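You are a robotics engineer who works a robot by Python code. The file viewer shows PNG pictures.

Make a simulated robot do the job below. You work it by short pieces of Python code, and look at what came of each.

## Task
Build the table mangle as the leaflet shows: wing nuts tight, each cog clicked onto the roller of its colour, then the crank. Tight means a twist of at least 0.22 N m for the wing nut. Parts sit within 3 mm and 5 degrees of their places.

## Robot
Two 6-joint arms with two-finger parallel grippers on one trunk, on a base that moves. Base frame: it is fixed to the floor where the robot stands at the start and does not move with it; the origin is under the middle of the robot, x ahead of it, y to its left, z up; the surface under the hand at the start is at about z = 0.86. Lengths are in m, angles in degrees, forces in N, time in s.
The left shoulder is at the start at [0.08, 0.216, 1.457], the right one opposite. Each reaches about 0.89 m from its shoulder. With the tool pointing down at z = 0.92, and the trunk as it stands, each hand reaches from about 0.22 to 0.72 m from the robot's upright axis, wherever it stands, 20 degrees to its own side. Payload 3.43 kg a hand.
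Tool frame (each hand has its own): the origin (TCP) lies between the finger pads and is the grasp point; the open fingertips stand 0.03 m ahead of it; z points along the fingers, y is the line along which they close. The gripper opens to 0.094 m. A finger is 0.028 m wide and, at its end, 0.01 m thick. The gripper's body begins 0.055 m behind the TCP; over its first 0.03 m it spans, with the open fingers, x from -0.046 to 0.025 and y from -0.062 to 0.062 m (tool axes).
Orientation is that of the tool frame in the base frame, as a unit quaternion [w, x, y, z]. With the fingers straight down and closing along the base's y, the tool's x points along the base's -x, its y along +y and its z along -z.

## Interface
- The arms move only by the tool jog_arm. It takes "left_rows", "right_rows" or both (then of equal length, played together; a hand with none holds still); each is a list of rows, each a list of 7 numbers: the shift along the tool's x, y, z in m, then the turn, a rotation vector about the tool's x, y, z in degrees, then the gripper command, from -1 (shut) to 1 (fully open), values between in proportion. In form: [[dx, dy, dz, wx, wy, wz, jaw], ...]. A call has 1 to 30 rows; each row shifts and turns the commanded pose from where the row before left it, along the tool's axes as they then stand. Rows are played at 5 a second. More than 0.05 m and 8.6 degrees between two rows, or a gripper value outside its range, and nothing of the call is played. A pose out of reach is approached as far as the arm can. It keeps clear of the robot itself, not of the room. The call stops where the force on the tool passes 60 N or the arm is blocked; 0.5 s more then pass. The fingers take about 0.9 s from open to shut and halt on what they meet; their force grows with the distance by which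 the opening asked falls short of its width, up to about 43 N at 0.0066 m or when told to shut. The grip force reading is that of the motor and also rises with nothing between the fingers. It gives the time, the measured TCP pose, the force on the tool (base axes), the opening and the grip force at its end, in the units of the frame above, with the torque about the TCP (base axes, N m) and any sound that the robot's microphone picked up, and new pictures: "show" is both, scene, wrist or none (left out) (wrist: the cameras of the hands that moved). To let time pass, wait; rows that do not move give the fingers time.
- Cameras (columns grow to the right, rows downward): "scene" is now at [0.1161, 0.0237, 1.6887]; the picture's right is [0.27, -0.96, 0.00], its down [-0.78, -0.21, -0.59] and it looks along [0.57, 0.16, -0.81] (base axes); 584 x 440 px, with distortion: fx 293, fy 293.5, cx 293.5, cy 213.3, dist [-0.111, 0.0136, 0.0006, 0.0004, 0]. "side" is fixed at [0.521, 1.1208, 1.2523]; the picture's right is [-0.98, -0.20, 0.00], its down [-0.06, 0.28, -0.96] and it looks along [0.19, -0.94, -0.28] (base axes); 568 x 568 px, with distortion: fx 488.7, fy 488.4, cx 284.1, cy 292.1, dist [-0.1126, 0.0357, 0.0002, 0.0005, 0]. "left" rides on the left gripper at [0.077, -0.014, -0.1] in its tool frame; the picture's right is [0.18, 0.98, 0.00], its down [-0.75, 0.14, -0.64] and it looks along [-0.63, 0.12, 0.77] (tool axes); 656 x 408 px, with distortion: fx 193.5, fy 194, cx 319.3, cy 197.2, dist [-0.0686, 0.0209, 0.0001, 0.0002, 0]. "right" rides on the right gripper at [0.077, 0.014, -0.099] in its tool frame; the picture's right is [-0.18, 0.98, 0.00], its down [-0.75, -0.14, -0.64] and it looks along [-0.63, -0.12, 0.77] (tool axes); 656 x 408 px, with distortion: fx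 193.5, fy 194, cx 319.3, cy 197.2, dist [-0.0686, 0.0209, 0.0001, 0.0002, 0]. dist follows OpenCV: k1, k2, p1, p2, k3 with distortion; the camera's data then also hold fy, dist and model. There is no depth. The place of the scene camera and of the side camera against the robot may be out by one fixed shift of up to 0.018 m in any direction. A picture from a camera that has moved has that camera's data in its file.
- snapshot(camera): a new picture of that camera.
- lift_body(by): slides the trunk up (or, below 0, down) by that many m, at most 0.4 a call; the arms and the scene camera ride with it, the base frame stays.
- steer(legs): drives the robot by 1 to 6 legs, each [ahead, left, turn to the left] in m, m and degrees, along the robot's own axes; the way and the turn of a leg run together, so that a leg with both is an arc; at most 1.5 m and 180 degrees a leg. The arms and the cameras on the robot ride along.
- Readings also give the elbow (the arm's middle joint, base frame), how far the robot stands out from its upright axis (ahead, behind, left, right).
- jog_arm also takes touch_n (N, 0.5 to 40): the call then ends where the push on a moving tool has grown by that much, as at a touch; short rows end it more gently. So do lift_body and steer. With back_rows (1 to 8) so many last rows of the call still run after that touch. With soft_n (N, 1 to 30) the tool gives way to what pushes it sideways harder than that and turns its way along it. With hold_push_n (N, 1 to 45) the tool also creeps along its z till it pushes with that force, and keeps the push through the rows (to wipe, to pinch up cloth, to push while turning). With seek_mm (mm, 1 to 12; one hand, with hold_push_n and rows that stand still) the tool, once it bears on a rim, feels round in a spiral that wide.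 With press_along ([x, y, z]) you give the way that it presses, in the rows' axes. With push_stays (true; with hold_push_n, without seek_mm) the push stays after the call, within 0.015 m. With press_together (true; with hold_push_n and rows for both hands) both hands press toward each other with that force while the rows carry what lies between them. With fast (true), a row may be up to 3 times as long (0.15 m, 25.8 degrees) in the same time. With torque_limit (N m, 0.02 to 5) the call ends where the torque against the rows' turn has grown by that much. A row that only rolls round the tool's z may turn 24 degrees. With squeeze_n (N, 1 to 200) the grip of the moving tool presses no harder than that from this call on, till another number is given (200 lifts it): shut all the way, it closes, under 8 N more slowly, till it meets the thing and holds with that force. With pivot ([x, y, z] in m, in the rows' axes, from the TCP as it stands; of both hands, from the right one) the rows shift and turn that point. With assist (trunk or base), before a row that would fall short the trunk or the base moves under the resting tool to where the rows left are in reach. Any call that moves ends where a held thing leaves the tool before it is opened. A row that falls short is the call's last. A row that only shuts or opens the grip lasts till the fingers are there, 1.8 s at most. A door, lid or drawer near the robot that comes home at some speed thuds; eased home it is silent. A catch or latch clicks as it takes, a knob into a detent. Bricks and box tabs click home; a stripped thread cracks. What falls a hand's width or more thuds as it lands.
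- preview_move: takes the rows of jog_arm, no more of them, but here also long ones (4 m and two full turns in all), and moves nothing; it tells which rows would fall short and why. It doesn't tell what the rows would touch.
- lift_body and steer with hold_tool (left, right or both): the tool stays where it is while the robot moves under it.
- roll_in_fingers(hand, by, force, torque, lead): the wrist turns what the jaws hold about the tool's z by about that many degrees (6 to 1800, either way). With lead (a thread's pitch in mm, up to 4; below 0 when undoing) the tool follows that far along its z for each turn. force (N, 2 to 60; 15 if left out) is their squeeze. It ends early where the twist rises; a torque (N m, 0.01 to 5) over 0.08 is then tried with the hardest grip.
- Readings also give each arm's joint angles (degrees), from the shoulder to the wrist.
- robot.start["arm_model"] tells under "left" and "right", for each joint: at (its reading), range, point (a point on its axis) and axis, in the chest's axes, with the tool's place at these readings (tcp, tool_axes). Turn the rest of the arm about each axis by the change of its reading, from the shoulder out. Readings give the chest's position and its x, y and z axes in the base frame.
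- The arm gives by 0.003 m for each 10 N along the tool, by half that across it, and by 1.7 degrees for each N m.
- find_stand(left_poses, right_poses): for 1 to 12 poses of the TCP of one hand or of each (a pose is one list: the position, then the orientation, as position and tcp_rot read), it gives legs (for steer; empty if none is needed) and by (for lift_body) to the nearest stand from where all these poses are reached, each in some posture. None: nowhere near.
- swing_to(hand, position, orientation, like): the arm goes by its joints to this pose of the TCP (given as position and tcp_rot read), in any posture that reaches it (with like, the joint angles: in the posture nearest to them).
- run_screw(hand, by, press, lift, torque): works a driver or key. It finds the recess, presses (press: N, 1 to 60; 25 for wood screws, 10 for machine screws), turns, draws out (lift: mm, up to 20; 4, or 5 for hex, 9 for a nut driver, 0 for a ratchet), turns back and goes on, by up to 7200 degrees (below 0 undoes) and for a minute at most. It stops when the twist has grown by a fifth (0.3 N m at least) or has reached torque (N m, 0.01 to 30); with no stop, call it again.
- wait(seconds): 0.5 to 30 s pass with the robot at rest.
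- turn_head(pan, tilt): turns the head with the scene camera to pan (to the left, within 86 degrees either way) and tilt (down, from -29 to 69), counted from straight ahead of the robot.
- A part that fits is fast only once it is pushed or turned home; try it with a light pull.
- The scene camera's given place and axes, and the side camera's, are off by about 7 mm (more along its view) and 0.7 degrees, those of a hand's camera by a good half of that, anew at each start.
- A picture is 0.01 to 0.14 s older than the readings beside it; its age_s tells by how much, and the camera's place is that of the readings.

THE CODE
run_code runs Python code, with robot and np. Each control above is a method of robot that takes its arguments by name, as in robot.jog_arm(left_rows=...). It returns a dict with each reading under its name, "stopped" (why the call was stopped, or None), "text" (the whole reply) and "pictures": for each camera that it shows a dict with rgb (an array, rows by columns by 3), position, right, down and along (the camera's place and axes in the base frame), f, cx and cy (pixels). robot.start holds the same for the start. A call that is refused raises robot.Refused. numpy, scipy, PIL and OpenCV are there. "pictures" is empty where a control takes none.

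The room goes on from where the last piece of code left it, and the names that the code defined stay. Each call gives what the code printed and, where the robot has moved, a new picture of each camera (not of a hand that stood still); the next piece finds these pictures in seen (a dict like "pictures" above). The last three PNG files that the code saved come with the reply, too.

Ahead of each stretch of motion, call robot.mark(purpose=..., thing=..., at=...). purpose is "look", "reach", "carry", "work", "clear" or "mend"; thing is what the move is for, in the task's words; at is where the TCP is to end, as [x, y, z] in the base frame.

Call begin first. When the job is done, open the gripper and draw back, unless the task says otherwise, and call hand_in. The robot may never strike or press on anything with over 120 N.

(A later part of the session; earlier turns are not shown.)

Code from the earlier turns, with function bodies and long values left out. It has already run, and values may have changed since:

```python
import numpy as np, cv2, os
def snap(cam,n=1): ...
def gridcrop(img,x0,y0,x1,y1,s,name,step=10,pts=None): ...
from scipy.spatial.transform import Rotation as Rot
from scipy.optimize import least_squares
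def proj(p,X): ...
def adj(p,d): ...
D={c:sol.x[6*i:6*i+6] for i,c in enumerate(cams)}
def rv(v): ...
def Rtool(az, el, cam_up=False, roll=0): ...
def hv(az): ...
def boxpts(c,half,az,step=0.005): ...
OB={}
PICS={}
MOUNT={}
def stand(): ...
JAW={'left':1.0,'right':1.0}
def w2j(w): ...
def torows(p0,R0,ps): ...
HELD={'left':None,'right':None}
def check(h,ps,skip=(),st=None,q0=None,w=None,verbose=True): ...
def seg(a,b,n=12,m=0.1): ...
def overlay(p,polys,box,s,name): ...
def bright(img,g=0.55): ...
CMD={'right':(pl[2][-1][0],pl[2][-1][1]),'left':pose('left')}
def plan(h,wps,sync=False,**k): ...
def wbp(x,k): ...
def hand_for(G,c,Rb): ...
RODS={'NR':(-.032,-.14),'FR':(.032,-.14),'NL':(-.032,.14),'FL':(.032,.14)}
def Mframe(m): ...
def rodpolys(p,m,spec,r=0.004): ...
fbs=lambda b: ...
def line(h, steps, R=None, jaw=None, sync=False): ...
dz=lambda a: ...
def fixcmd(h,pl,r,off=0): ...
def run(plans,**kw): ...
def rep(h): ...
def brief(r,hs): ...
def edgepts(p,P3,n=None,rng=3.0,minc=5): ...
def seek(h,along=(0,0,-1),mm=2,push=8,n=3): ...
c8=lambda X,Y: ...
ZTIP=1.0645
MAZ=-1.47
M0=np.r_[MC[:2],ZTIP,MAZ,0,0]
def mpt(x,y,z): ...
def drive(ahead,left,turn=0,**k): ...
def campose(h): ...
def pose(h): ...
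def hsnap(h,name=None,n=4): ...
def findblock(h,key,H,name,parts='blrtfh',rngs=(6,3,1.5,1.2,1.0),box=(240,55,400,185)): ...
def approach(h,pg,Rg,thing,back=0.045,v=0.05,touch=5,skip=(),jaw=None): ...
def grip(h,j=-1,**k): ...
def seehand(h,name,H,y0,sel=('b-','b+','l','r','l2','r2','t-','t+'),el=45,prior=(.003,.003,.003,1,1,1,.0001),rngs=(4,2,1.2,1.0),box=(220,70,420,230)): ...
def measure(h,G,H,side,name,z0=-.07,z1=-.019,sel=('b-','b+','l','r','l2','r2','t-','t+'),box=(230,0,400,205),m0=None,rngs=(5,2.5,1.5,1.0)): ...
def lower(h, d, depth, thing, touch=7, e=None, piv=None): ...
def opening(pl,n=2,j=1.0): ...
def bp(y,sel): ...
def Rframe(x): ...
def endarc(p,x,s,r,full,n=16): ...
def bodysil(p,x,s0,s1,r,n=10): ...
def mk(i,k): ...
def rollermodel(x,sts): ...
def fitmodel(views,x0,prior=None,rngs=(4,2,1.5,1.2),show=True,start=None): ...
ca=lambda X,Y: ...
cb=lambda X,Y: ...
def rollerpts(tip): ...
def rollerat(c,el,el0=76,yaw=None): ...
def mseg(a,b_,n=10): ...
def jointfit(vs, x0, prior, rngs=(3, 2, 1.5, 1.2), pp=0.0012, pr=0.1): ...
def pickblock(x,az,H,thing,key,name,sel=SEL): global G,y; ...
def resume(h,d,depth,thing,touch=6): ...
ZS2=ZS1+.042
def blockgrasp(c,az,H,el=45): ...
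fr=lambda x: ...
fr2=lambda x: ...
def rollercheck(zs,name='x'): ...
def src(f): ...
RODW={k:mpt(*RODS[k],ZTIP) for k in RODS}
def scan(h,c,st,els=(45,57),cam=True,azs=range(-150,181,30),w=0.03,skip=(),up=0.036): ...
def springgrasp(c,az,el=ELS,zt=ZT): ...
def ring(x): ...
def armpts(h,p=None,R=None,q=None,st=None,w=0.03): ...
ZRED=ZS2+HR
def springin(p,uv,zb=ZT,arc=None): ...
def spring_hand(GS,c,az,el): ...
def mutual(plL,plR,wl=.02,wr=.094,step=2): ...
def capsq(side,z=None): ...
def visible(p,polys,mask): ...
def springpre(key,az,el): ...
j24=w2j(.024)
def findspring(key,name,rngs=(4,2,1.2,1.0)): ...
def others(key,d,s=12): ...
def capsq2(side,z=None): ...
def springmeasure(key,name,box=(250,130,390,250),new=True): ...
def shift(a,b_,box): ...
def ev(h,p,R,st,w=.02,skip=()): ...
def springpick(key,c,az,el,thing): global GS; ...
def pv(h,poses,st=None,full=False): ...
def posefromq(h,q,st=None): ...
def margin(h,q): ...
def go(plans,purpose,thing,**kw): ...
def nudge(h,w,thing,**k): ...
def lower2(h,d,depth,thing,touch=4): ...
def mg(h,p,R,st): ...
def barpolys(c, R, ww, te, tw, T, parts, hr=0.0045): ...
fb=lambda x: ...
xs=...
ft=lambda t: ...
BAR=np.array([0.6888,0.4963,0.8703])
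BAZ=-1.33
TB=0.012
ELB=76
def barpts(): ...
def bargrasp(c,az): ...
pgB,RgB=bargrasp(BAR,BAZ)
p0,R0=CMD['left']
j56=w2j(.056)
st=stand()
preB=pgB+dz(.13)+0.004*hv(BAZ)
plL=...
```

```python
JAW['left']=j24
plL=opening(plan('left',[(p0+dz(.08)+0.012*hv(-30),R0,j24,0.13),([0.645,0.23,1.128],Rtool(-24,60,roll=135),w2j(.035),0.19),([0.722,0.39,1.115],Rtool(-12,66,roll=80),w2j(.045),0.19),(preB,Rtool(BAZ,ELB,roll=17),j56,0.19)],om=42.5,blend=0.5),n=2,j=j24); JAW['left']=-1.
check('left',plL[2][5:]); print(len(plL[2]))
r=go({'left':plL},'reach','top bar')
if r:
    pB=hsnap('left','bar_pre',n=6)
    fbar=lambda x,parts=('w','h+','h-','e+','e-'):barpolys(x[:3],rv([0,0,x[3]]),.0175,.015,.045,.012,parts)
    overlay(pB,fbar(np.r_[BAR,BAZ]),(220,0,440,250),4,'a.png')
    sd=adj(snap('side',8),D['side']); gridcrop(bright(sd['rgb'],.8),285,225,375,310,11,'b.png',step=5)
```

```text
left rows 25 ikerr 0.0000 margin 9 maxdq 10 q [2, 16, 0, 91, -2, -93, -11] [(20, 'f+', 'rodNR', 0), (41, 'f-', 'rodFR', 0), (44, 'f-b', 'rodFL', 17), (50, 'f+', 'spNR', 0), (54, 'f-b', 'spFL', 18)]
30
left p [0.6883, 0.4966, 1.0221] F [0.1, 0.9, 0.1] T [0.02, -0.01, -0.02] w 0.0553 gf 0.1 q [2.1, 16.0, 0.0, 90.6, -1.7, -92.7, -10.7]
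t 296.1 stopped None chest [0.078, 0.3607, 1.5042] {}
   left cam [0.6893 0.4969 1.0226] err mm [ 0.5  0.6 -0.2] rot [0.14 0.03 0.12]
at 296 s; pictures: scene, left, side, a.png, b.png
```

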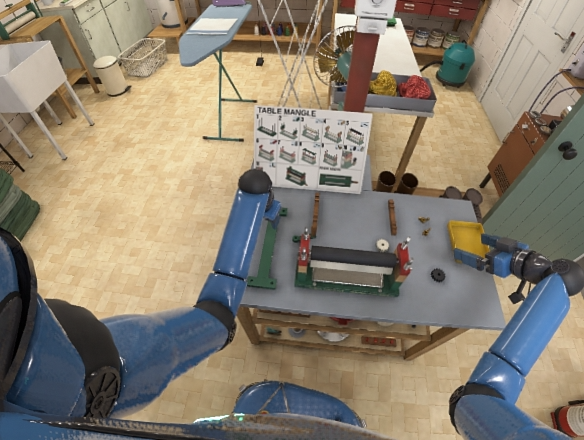

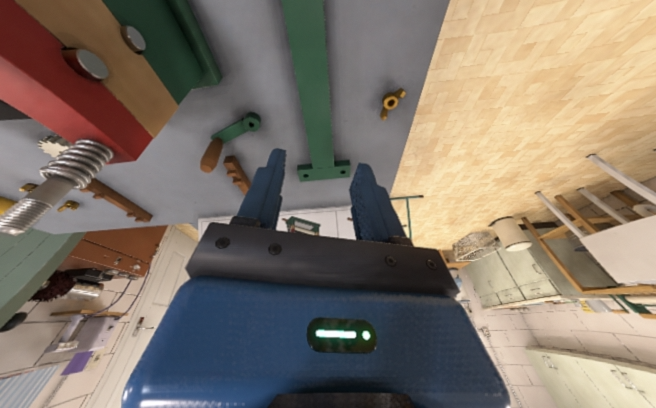

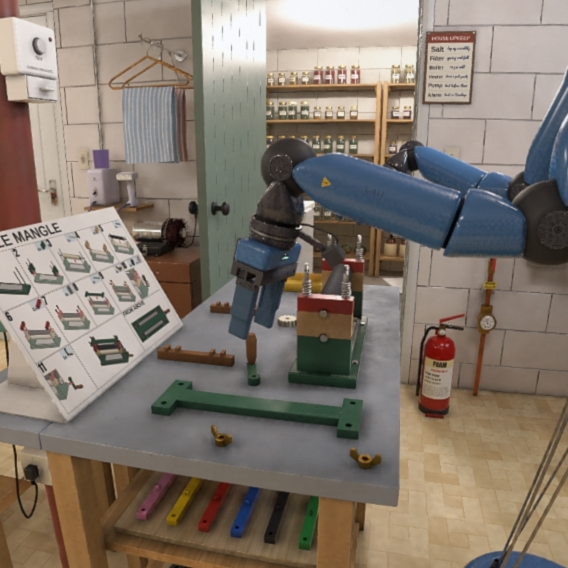

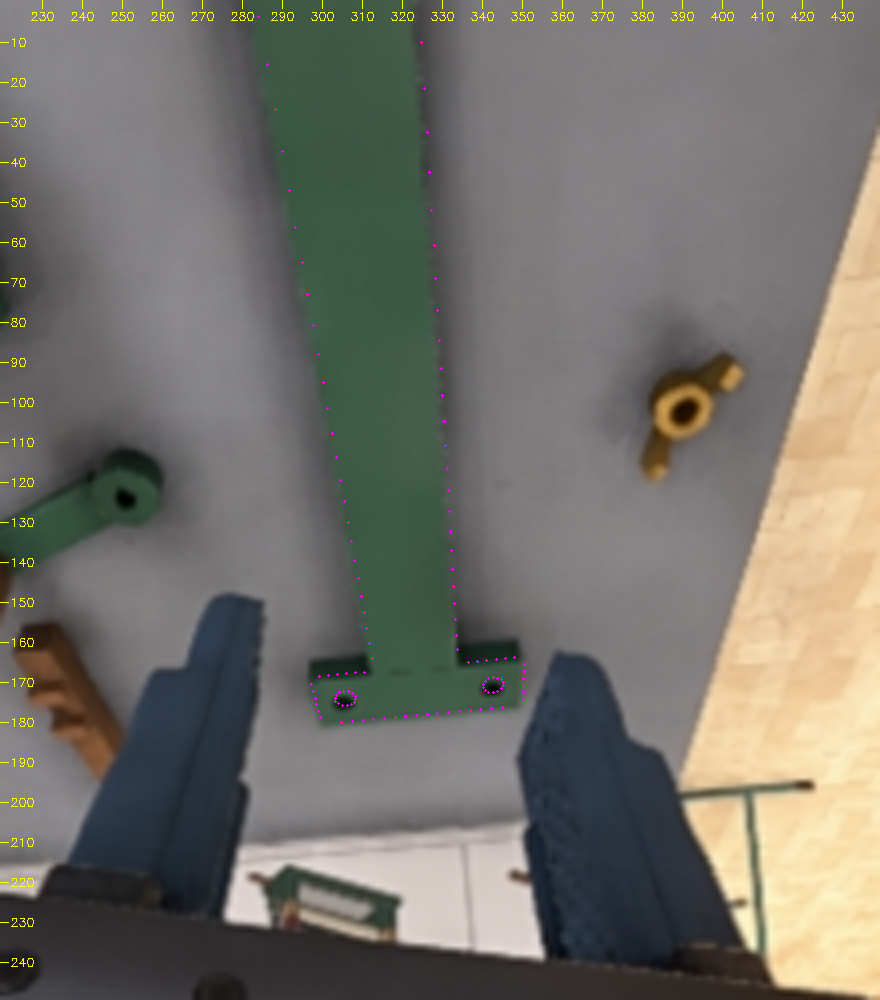

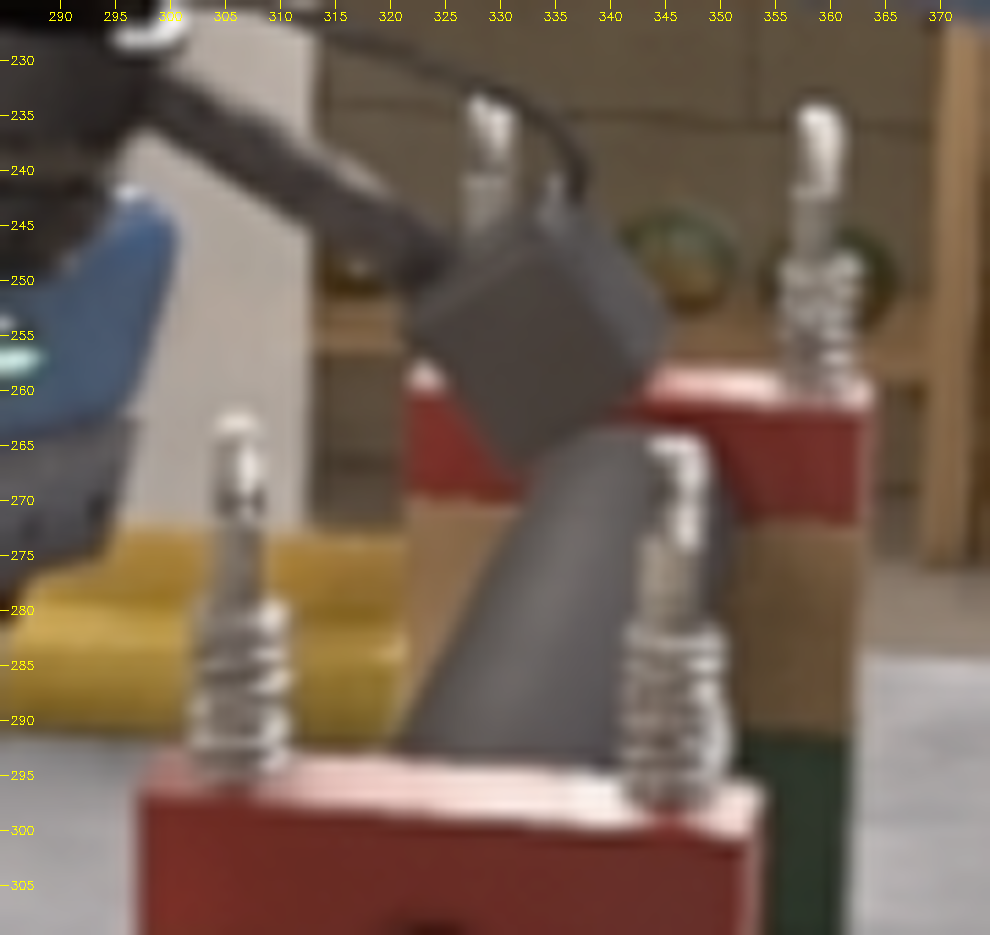

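```python
x=fitmodel([(pB,lambda x:fbar(x,('w','h+','e+')))],np.r_[BAR,BAZ],np.array([.002,.002,.0007,.5]),rngs=(3,2,1.2,1.0))
cB=np.r_[(x[0]+BAR[0])/2,x[1],BAR[2]]; azB=(x[3]+BAZ)/2
pgB,RgB=bargrasp(cB,azB)
pl=plan('left',[(pgB+dz(.035),RgB,None,0.14),(pgB+dz(.008),RgB,None,0.07)],sync=True,blend=0.4); check('left',pl[2],skip=('bar',))
pl=(pl[0],pl[1],pl[2][:-1]+[(pgB+dz(.006),RgB,j56),(pgB+dz(.002),RgB,j56),(pgB,RgB,j56)])
r=go({'left':pl},'reach','top bar')
pB=hsnap('left','bar_in',n=6)
vis=lambda p,P,m=None:[Q for Q in P]
fw=lambda x:[seg((-.10,s*.0175,0),(-.01,s*.0175,0),24,0)@rv([0,0,x[3]]).T+x[:3] for s in (1,-1)]
x=fitmodel([(pB,fw)],np.r_[cB,azB],np.array([.0001,.002,.002,.5]),rngs=(4,2,1.2,1.0))
overlay(pB,fw(x)+fbar(x,('h+','e+')),(220,0,440,250),4,'a.png')
pt,Rt=pose('left'); print('bar in tool',Rt.T@(x[:3]-pt), 'fingertip over bar bottom',pt[2]-0.0325-(x[2]-TB))
```

```text
fit [ 0.6901  0.4947  0.8712 -1.1256] n 116 med res px 0.18 sd [0.0005 0.0001 0.0004 0.0412]
left rows 8 ikerr 0.0000 margin 23 maxdq 5 q [2, 16, 0, 69, -2, -71, 7] [(7, 'f+', 'table', 7), (38, 'f+', 'L2', 6), (48, 'rail', 'R_L', 5), (48, 'rail', 'W_L', 5), (49, 'rail', 'G_L', 7)]
left p [0.6841, 0.4941, 0.8922] F [0.6, 0.0, 1.0] T [0.03, -0.02, -0.01] w 0.0553 gf 0.3 q [1.8, 15.9, 0.0, 67.3, -1.6, -69.2, 6.9]
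t 298.4 stopped None chest [0.0781, 0.3607, 1.5042] {}
   left cam [0.6847 0.4942 0.8926] err mm [-0.8 -0.5 -0.2] rot [-0.08 -0.1  -0.44]
fit [ 0.6895  0.4957  0.8719 -1.3482] n 45 med res px 0.20 sd [0.0001 0.0001 0.0002 0.0667]
bar in tool [0.0005 0.0016 0.0212] fingertip over bar bottom 0.00019870681181610728
at 298 s; pictures: scene, left, side, a.png
```

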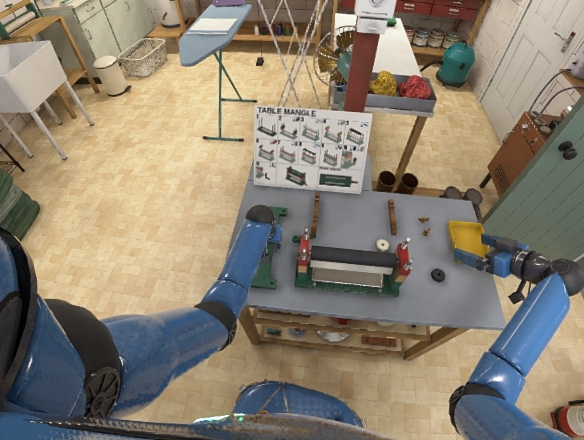

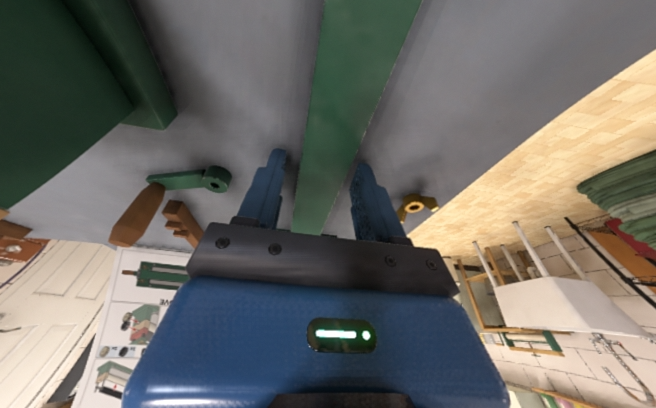

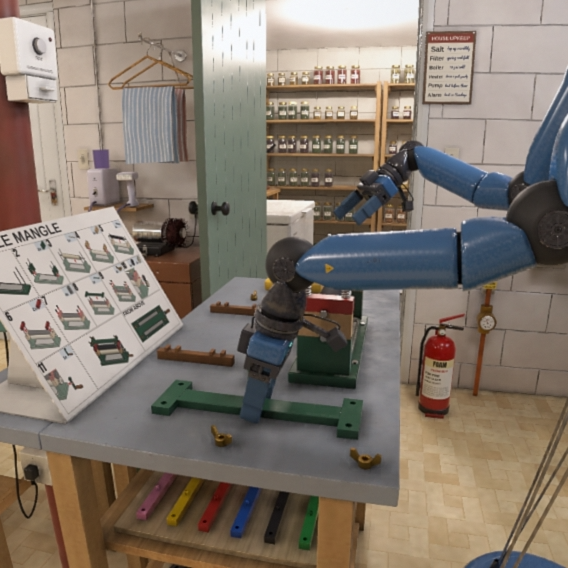

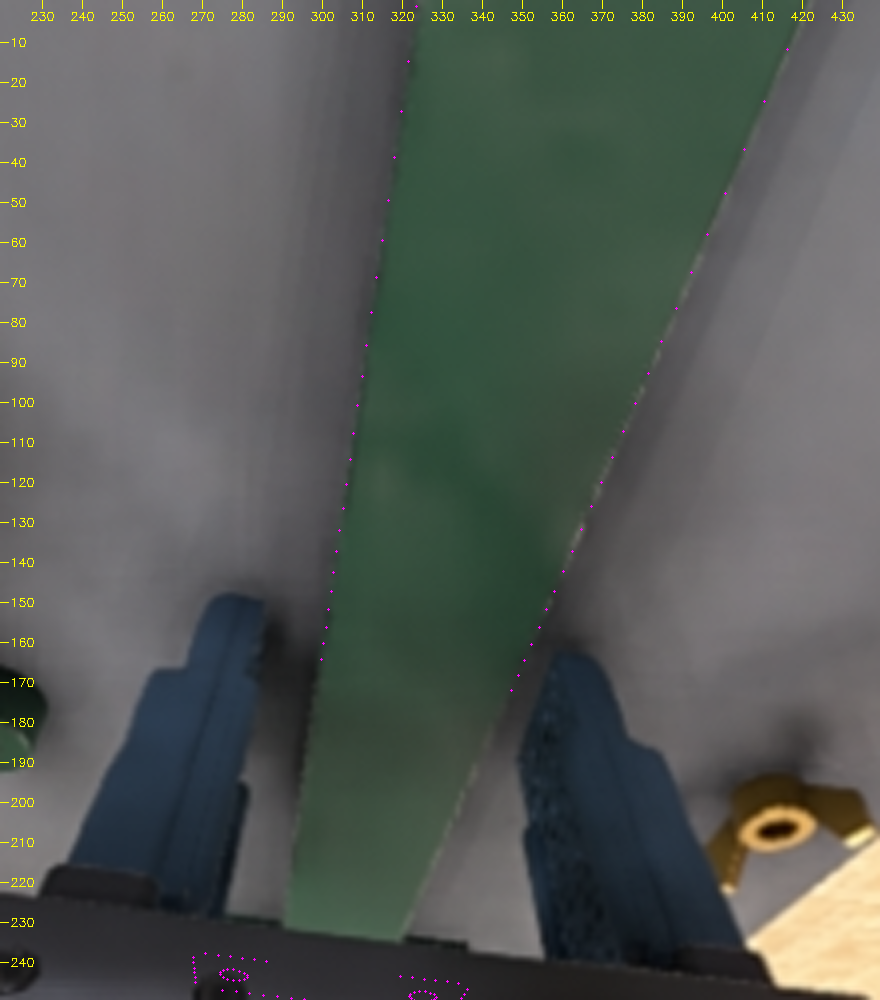

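```python
r=grip('left',squeeze_n=200)
pB=hsnap('left','bar_held',n=6); sd=adj(snap('side',8),D['side']); PICS['bar_held_side']=sd
WW=r['left_grip_width']/2+0.0005
fw=lambda x:[seg((-.10,s*x[4],0),(-.012,s*x[4],0),24,0)@rv([0,0,x[3]]).T+x[:3] for s in (1,-1)]
x=fitmodel([(pB,fw)],np.r_[cB,azB,.0175],np.array([.0001,.002,.001,.5,.0005]),rngs=(4,2,1.2,1.0))
overlay(pB,fw(x),(220,0,440,250),4,'a.png')
xs2=fitmodel([(sd,lambda x:fbar(x,('h+','h-','e+','e-')))],xs[:4],np.array([.002,.002,.0003,.5]),rngs=(2,1.2,1.0)); print('side: before',xs[:4])
```

```text
left p [0.684, 0.4941, 0.8922] F [-1.2, 0.3, 0.1] T [-0.23, -0.13, 0.07] w 0.0357 gf 43.0 q [1.7, 15.9, 0.0, 67.2, -1.7, -69.2, 7.0]
t 299.1 stopped None chest [0.0778, 0.3608, 1.5042] {'left_mean force': [-0.3, 0.2, 0.81], 'right_mean force': [0.17, -0.43, -0.05]}
fit [ 0.6895  0.4946  0.8705 -1.4731  0.0178] n 41 med res px 0.25 sd [0.0001 0.0002 0.0009 0.0764 0.0002]
fit [ 0.6887  0.4899  0.8699 -1.3893] n 135 med res px 0.11 sd [0.0001 0.0003 0.0001 0.0457]
side: before [ 0.6887  0.4919  0.87   -1.1061]
at 299 s; pictures: scene, left, side, a.png
```

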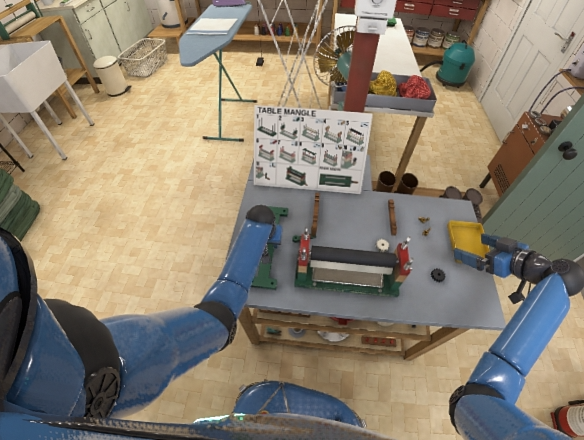

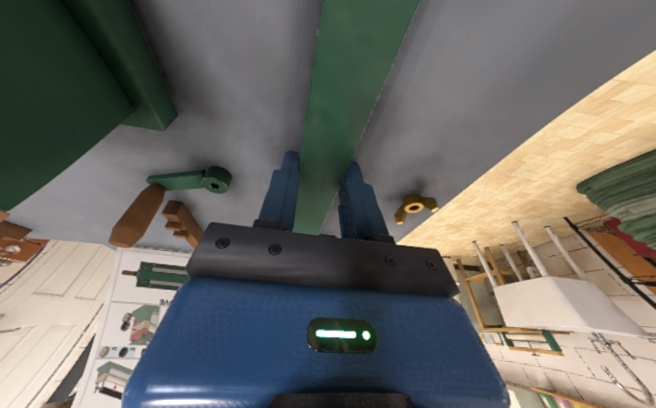

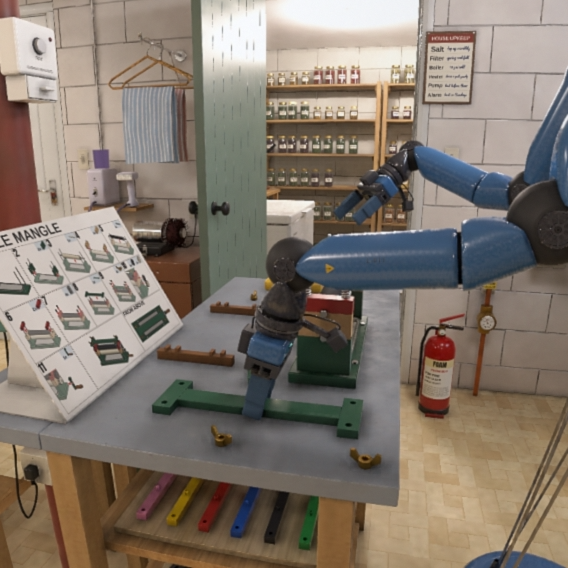

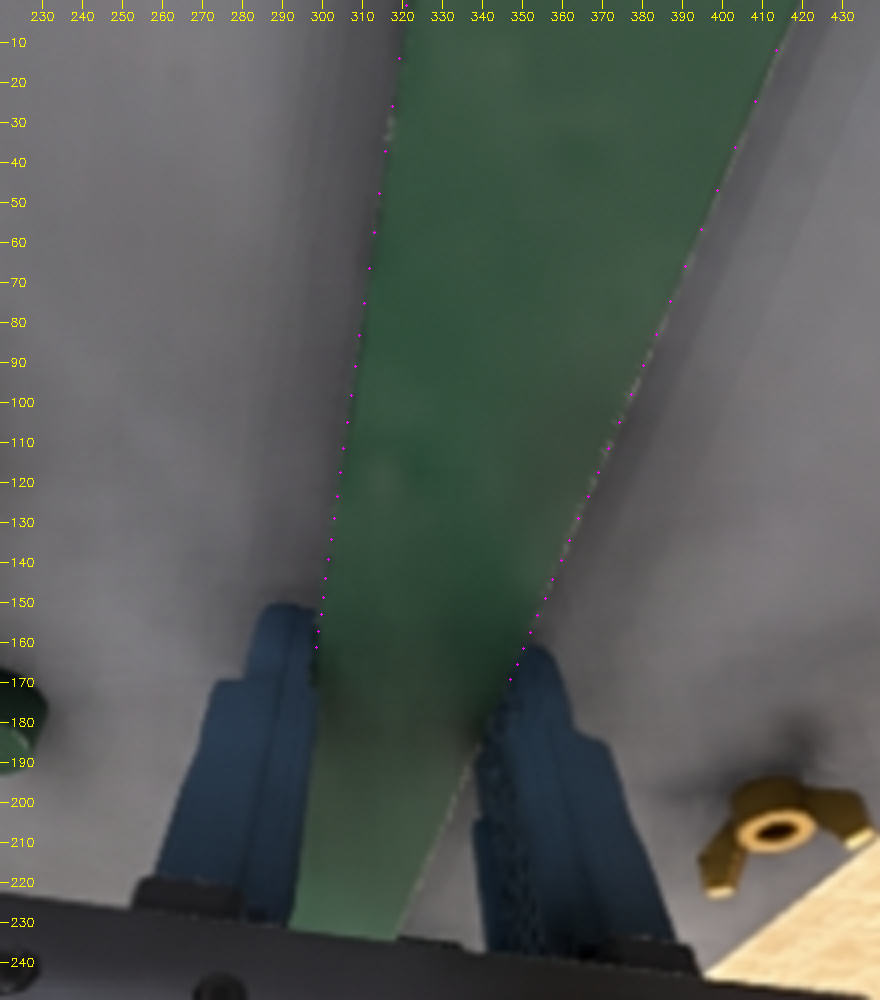

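```python
pt,Rt=pose('left'); GB=(Rt.T@(np.r_[0.689,x[1],x[2]]-pt),Rt.T@rv([0,0,x[3]])); print(GB[0],np.degrees(Rot.from_matrix(Rtool(0,ELB)@GB[1]).as_rotvec()))
HELD['left']=barpts()@GB[1].T+GB[0]; OB.pop('bar',None)
pH,RH=hand_for(GB,mpt(0,0,ZTIP+0.007+TB),rv([0,0,MAZ-90])); print(pH)
VIEWR=(np.array([0.546,-0.045,1.075]),Rtool(-3,40)); j30=w2j(.030)
OB['arm']=armpts('right',*VIEWR,w=.03)
p0,R0=CMD['left']
plL=plan('left',[(p0+dz(.03),R0,None,0.08),([0.69,0.49,1.07],Rtool(-6,ELB)),([0.68,0.43,1.119],Rtool(-32,ELB)),([0.62,0.29,1.121],Rtool(-80,ELB)),(pH+[0.002,0.01,0.012],RH),(pH,RH,None,0.04)],v=0.15,om=32,sync=True)
check('left',plL[2][2:-3],w=.036); check('left',plL[2][-3:],w=.036)
OB.pop('arm'); plR=plan('right',[(VIEWR[0],VIEWR[1],j30)],sync=True); check('right',plR[2]); print(len(plL[2]),len(plR[2]))
q=dict(PICS['rF_seat']); t,M=MOUNT['right']; q['position']=VIEWR[0]+VIEWR[1]@t; q['right'],q['down'],q['along']=(VIEWR[1]@M).T
print(proj(q,[RODW['NR'],RODW['FR'],RODW['NR']-dz(.03),mpt(-.045,-.125,1.08),mpt(.045,-.155,1.08),RODW['NL'],RODW['FL']]).round())
```

```text
[0.0009 0.0007 0.0224] [-0.0024  0.0643  0.1858]
[0.6002 0.239  1.1054]
left rows 21 ikerr 0.0000 margin 3 maxdq 6 q [-23, 25, 0, 93, 13, -111, -53] [(15, 'held', 'rodFL', 20), (15, 'held', 'rodFR', 20), (15, 'held', 'rodNL', 20), (15, 'held', 'rodNR', 20), (25, 'f-', 'table', 0)]
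left rows 3 ikerr 0.0000 margin 5 maxdq 60 q [-24, 26, 0, 91, 13, -109, -53] [(7, 'held', 'rodFL', 2), (7, 'held', 'rodFR', 2), (7, 'held', 'rodNL', 2), (7, 'held', 'rodNR', 2), (38, 'held', 'spFL', 2)]
right rows 8 ikerr 0.0000 margin 27 maxdq 7 q [23, -5, 0, 113, 25, -65, -31] [(103, 'rail', 'rodNR', 7), (107, 'f+b', 'spNR', 7), (108, 'f+', 'BROLL', 7), (109, 'f+', 'R_R', 7), (111, 'f+', 'rodFR', 0)]
26 8
[[  528.   146.]
 [  469.   162.]
 [  521.   101.]
 [  585.   161.]
 [  449.   181.]
 [14122. -2267.]
 [ 1459.    -3.]]
at 299 s; pictures: none, as the robot has not moved
```

```python
plL=plan('left',[(p0+dz(.03),R0,None,0.08),([0.69,0.485,1.10],Rtool(-12,ELB))],v=0.15,om=32,sync=True)
check('left',plL[2][2:],w=.036)
r=go({'left':plL,'right':plR},'carry','top bar')
def barworld():
    pt,Rt=pose('left'); Rb=Rt@GB[1]; e=Rot.from_matrix(Rb).as_euler('ZYX',degrees=True); return np.r_[pt+Rt@GB[0],e]
def barR(x): return Rot.from_euler('ZYX',x[3:6],degrees=True).as_matrix()
def barwire(x):
    P=barpolys(x[:3],barR(x),.018,.015,.045,TB,('w','e+','e-','h+','h-')); return P+[Q-barR(x)[:,2]*TB for Q in barpolys(x[:3],barR(x),.018,.015,.045,TB,('w','e+','e-'))]
xb_=barworld(); print(xb_); sd=adj(snap('side',8),D['side']); u=proj(sd,[xb_[:3]])[0].astype(int)
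overlay(sd,barwire(xb_),(u[0]-125,u[1]-35,u[0]+125,u[1]+35),5,'a.png')
pB=hsnap('left','bar_up',n=6); overlay(pB,barwire(xb_)[:2],(260,0,440,250),4,'b.png')
```

```text
left rows 9 ikerr 0.0000 margin 10 maxdq 6 q [2, 20, 0, 99, 1, -105, -3] [(25, 'f-', 'table', 0), (38, 'held', 'L1', 0), (48, 'rail', 'R_L', 1), (48, 'rail', 'W_L', 1), (51, 'f+', 'L2', 0)]
left p [0.689, 0.4854, 1.1005] F [0.3, -1.4, -5.7] T [0.0, 0.01, 0.0] w 0.0356 gf 43.2 q [1.8, 19.6, 0.0, 99.9, 0.9, -105.5, -3.3]
right p [0.5455, -0.0446, 1.0744] F [-0.9, -0.5, -1.3] T [-0.01, 0.0, -0.01] w 0.0305 gf 0.0 q [22.8, -4.7, 0.0, 113.6, 25.0, -65.4, -31.4]
t 301.8 stopped None chest [0.078, 0.3598, 1.5042] {}
   left cam [0.6893 0.4852 1.1005] err mm [-0.7  0.2  0.5] rot [-0.    0.02  0.21]
   right cam [ 0.5448 -0.0452  1.0756] err mm [-1.2 -0.2  0.6] rot [0.13 0.2  0.38]
[  0.6939   0.4849   1.0786 -11.6031   0.0815  -0.0107]
at 302 s; pictures: scene, right, left, side, a.png, b.png
```

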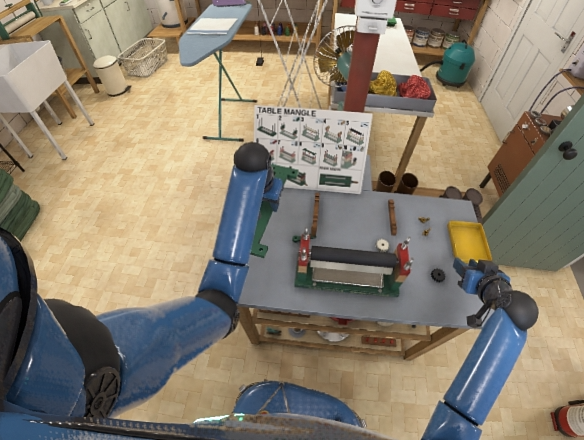

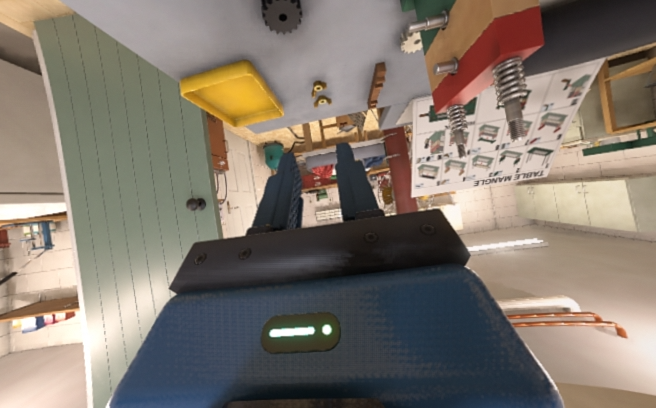

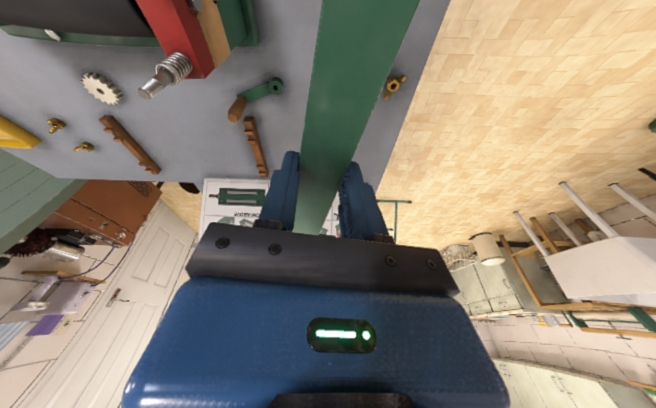

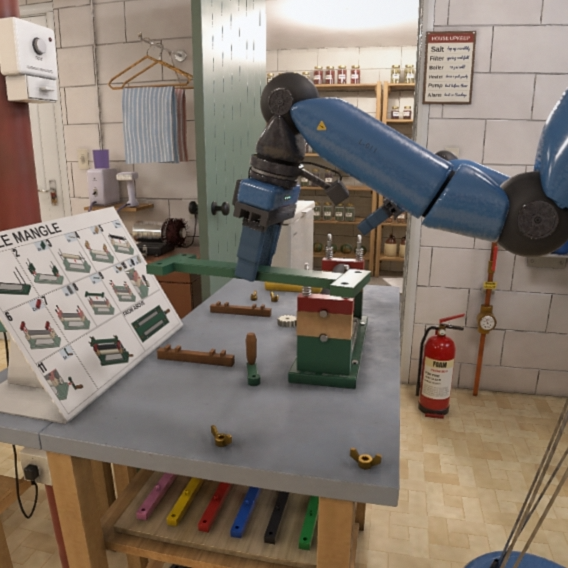

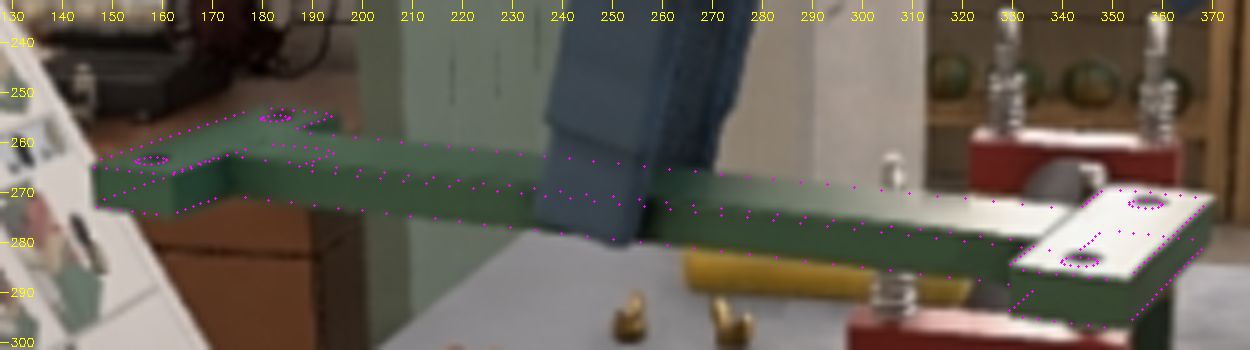

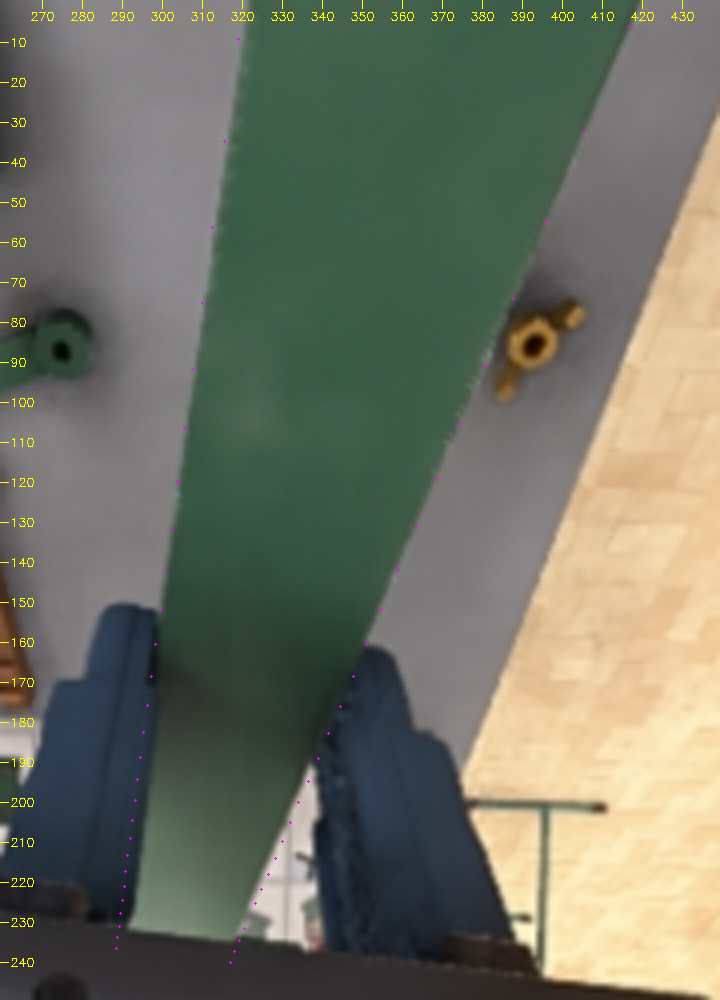

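```python
OB['arm']=armpts('right',w=.03)
plL=plan('left',[([0.68,0.43,1.119],Rtool(-32,ELB)),([0.62,0.29,1.121],Rtool(-80,ELB)),(pH+[0.002,0.008,0.012],RH),(pH,RH,None,0.04)],v=0.15,om=32,sync=True)
check('left',plL[2][:-3],w=.036)
r=go({'left':plL},'carry','top bar')
def barviews(name):
    V=dict(side=adj(snap('side',10),D['side']),right=hsnap('right',name+'_R',n=8),left=hsnap('left',name+'_L',n=6),scene=adj(snap('scene',8),D['scene'])); PICS[name+'_V']=V; return V
V=barviews('bar_over'); xb_=barworld(); print(xb_, 'target',mpt(0,0,ZTIP+.019),MAZ-90)
rp=lambda p,ks:rodpolys(p,M0,{k:(-.028,-.015) for k in ks})
overlay(V['side'],barwire(xb_)+rp(V['side'],RODS),(285,215,375,305),11,'a.png')
overlay(V['right'],barwire(xb_)+rp(V['right'],('NR','FR')),(420,50,656,200),5,'b.png')
```

```text
left rows 15 ikerr 0.0000 margin 3 maxdq 4 q [-22, 25, 0, 93, 13, -111, -53] [(15, 'held', 'rodFR', 14), (15, 'held', 'rodNR', 14), (16, 'held', 'rodFL', 14), (16, 'held', 'rodNL', 14), (46, 'held', 'spFL', 14)]
left p [0.6022, 0.2394, 1.1052] F [-0.8, -0.1, -4.9] T [0.04, 0.0, 0.01] w 0.0356 gf 42.5 q [-23.4, 25.5, 0.0, 91.5, 12.7, -109.0, -53.2]
t 305.9 stopped None chest [0.0779, 0.3594, 1.5042] {}
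   left cam [0.6016 0.2398 1.1056] err mm [1.4 0.8 0.2] rot [-0.1   0.05  0.12]
[  0.6022   0.2351   1.0837 -91.3545  -0.0974  -0.0487] target [0.6007 0.2343 1.0835] -91.47
at 306 s; pictures: scene, left, side, a.png, b.png
```

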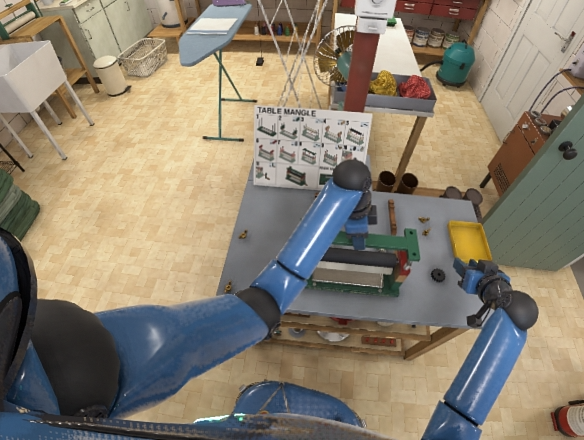

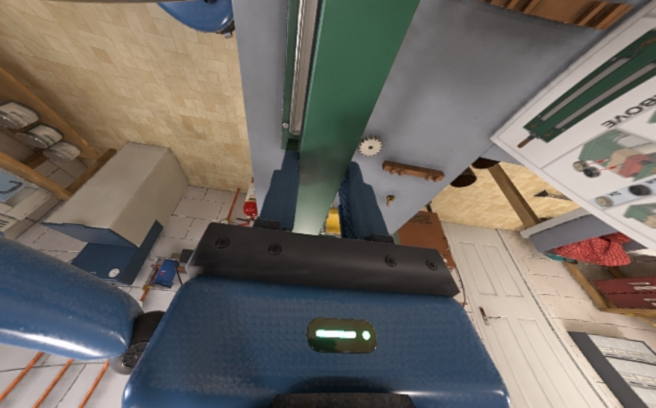

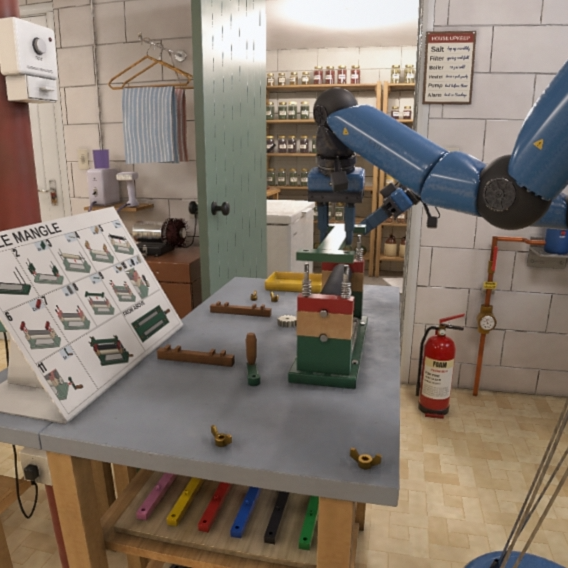

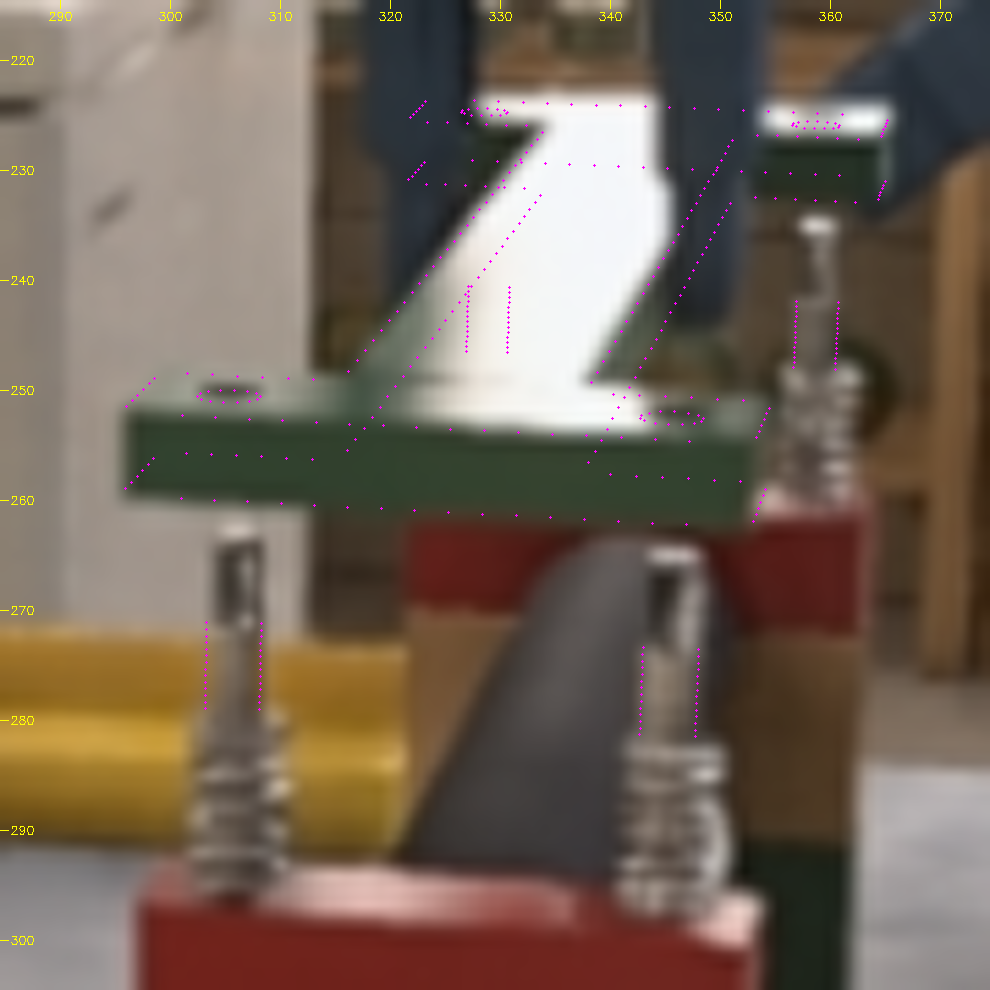

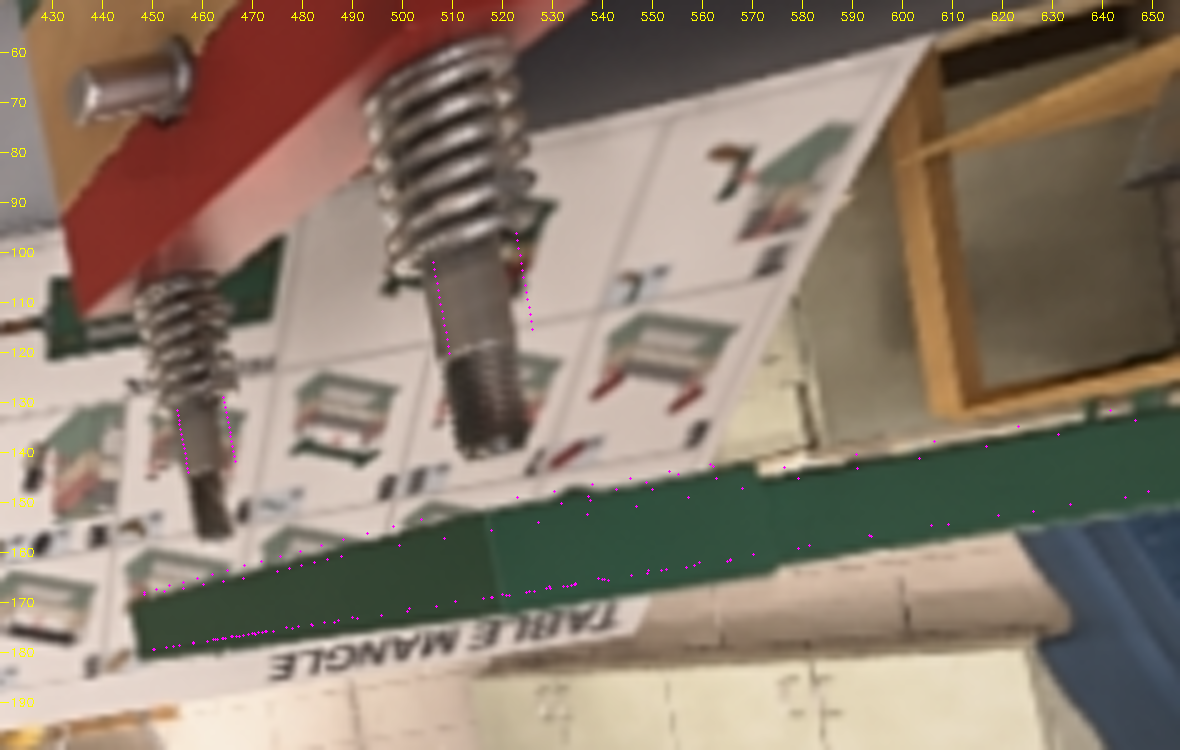

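```python
def camfix(p,d):
    q=dict(p); R=rv(d[3:6]); q['position']=p['position']+d[:3]
    for k in ('right','down','along'): q[k]=R@p[k]
    return q
def fitjoint(views,x0,prior,rngs=(4,2,1.2,1.0),minc=4):
    # views: (pic, camera(x), polys(x,cam), weight)
    x0=np.array(x0,float); x=x0.copy()
    for rg in rngs:
        E=[]
        for p,cf,f,w in views:
            q=cf(x); Ev=[edgepts(q,P,rng=rg,minc=minc) for P in f(x,q)]
            E.append([(np.array([a for a,_,_ in e]),np.array([b for _,b,_ in e]),np.array([c for _,_,c in e])) if e else None for e in Ev])
        k=max(0.3,rg/5)
        def rs(x):
            r=[]
            for (p,cf,f,w),Ev in zip(views,E):
                q=cf(x)
                for P,e in zip(f(x,q),Ev):
                    if e is not None:
                        t=((proj(q,P[e[0]])-e[1])*e[2]).sum(1)/k; r.append(np.sign(t)*np.sqrt(2*(np.sqrt(1+t*t)-1))*k/0.3*w)
            return np.r_[np.concatenate(r),(x-x0)/prior]
        s=least_squares(rs,x,x_scale=prior,max_nfev=30); x=s.x
    n=len(s.fun)-len(x); sdv=np.sqrt(np.diag(np.linalg.pinv((s.jac*prior).T@(s.jac*prior))))*prior
    print('n',n,'med res %.2f'%(np.median(np.abs(s.fun[:n]))*0.3)); return x,sdv
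def bl(x,a,b,n=8,m=.15): return seg(a,b,n,m)@barR(x).T+x[:3]
def barfit(V,deep=0.):
    xb_=barworld(); zlo=-.0275; zhi=min(-.0155,-deep-.002)
    def rods(q,ks):
        P=rodpolys(q,M0,{k:(zlo,zhi) for k in ks})
        if deep<=0: P+=rodpolys(q,M0,{k:(-.0125,-.002) for k in ks},r=.0033)
        return P
    def fR(x,q):   # bar +x is the right end; bar -y is the near side
        P=rods(q,('NR','FR'))+[mseg((-.04,-.152,ZRED),(.04,-.152,ZRED),5),mseg((-.04,-.152,ZS2),(-.012,-.152,ZS2),4),mseg((.045,-.152,ZS2+.002),(.045,-.152,ZRED-.002),3),mseg((-.045,-.152,ZS2+.002),(-.045,-.152,ZRED-.002),3)]
        P+=[bl(x,(.155,.045,0),(.155,.045,-TB),10),bl(x,(.155,-.045,0),(.155,-.045,-TB),10),bl(x,(.125,-.045,0),(.125,-.045,-TB),8)]
        P+=[bl(x,(.155,.045,z),(.155,-.045,z),10,.05) for z in (0,-TB)]+[bl(x,(.155,-.045,z),(.125,-.045,z),6) for z in (0,-TB)]+[bl(x,(.085,-.018,0),(.05,-.018,0),6)]
        return P
    def fS(x,q):
        P=rods(q,('NL','FL','NR'))+[mseg((-.04,.152,ZRED),(.04,.152,ZRED),8)]
        P+=[bl(x,(-.155,s*.045,0),(-.155,s*.045,-TB),10,.2) for s in (1,-1)]+[bl(x,(-.155,.04,-TB),(-.155,-.04,-TB),12,.05),bl(x,(.125,-.045,0),(.125,-.045,-TB),8,.2),bl(x,(.125,-.045,-TB),(.125,-.025,-TB),5)]
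        return P
    views=[(V['right'],lambda x:camfix(V['right'],x[6:12]),fR,1.),(V['side'],lambda x:camfix(V['side'],np.r_[0,0,0,x[12:15]]),fS,1.)]
    x,sdv=fitjoint(views,np.r_[xb_,np.zeros(9)],np.array([.0015,.0015,.001,.3,.4,.4]+[.0015]*3+[.3]*3+[.05]*3))
    c,R=Mframe(M0); Rb=barR(x); out={}
    for k,e in (('R',.14),('L',-.14)):
        out[k]=R.T@(x[:3]+Rb@[e,0,-TB]-(c+R@[0,-e,0])); print('end',k,'bottom - tips mm',(out[k]*1000).round(2))
    print('yaw err %.2f pitch %.2f roll %.2f'%(x[3]-(MAZ-90),x[4],x[5]),'sd',sdv[:4].round(5),'cam',x[6:12].round(4),x[12:].round(3))
    qR=views[0][1](x); qS=views[1][1](x)
    overlay(qS,fS(x,qS),(285,215,375,305),11,'a.png'); overlay(qR,fR(x,qR),(420,30,656,200),5,'b.png'); return x,out
xf,ends=barfit(V)
```

```text
n 369 med res 0.26
end R bottom - tips mm [1.75 3.22 7.23]
end L bottom - tips mm [0.78 3.22 7.07]
yaw err 0.20 pitch -0.03 roll 0.44 sd [0.0001 0.0002 0.0002 0.0385] cam [-0.0005  0.0029 -0.0008 -0.1526  0.1467 -0.3447] [-0.041 -0.017  0.026]
at 306 s; pictures: a.png, b.png
```

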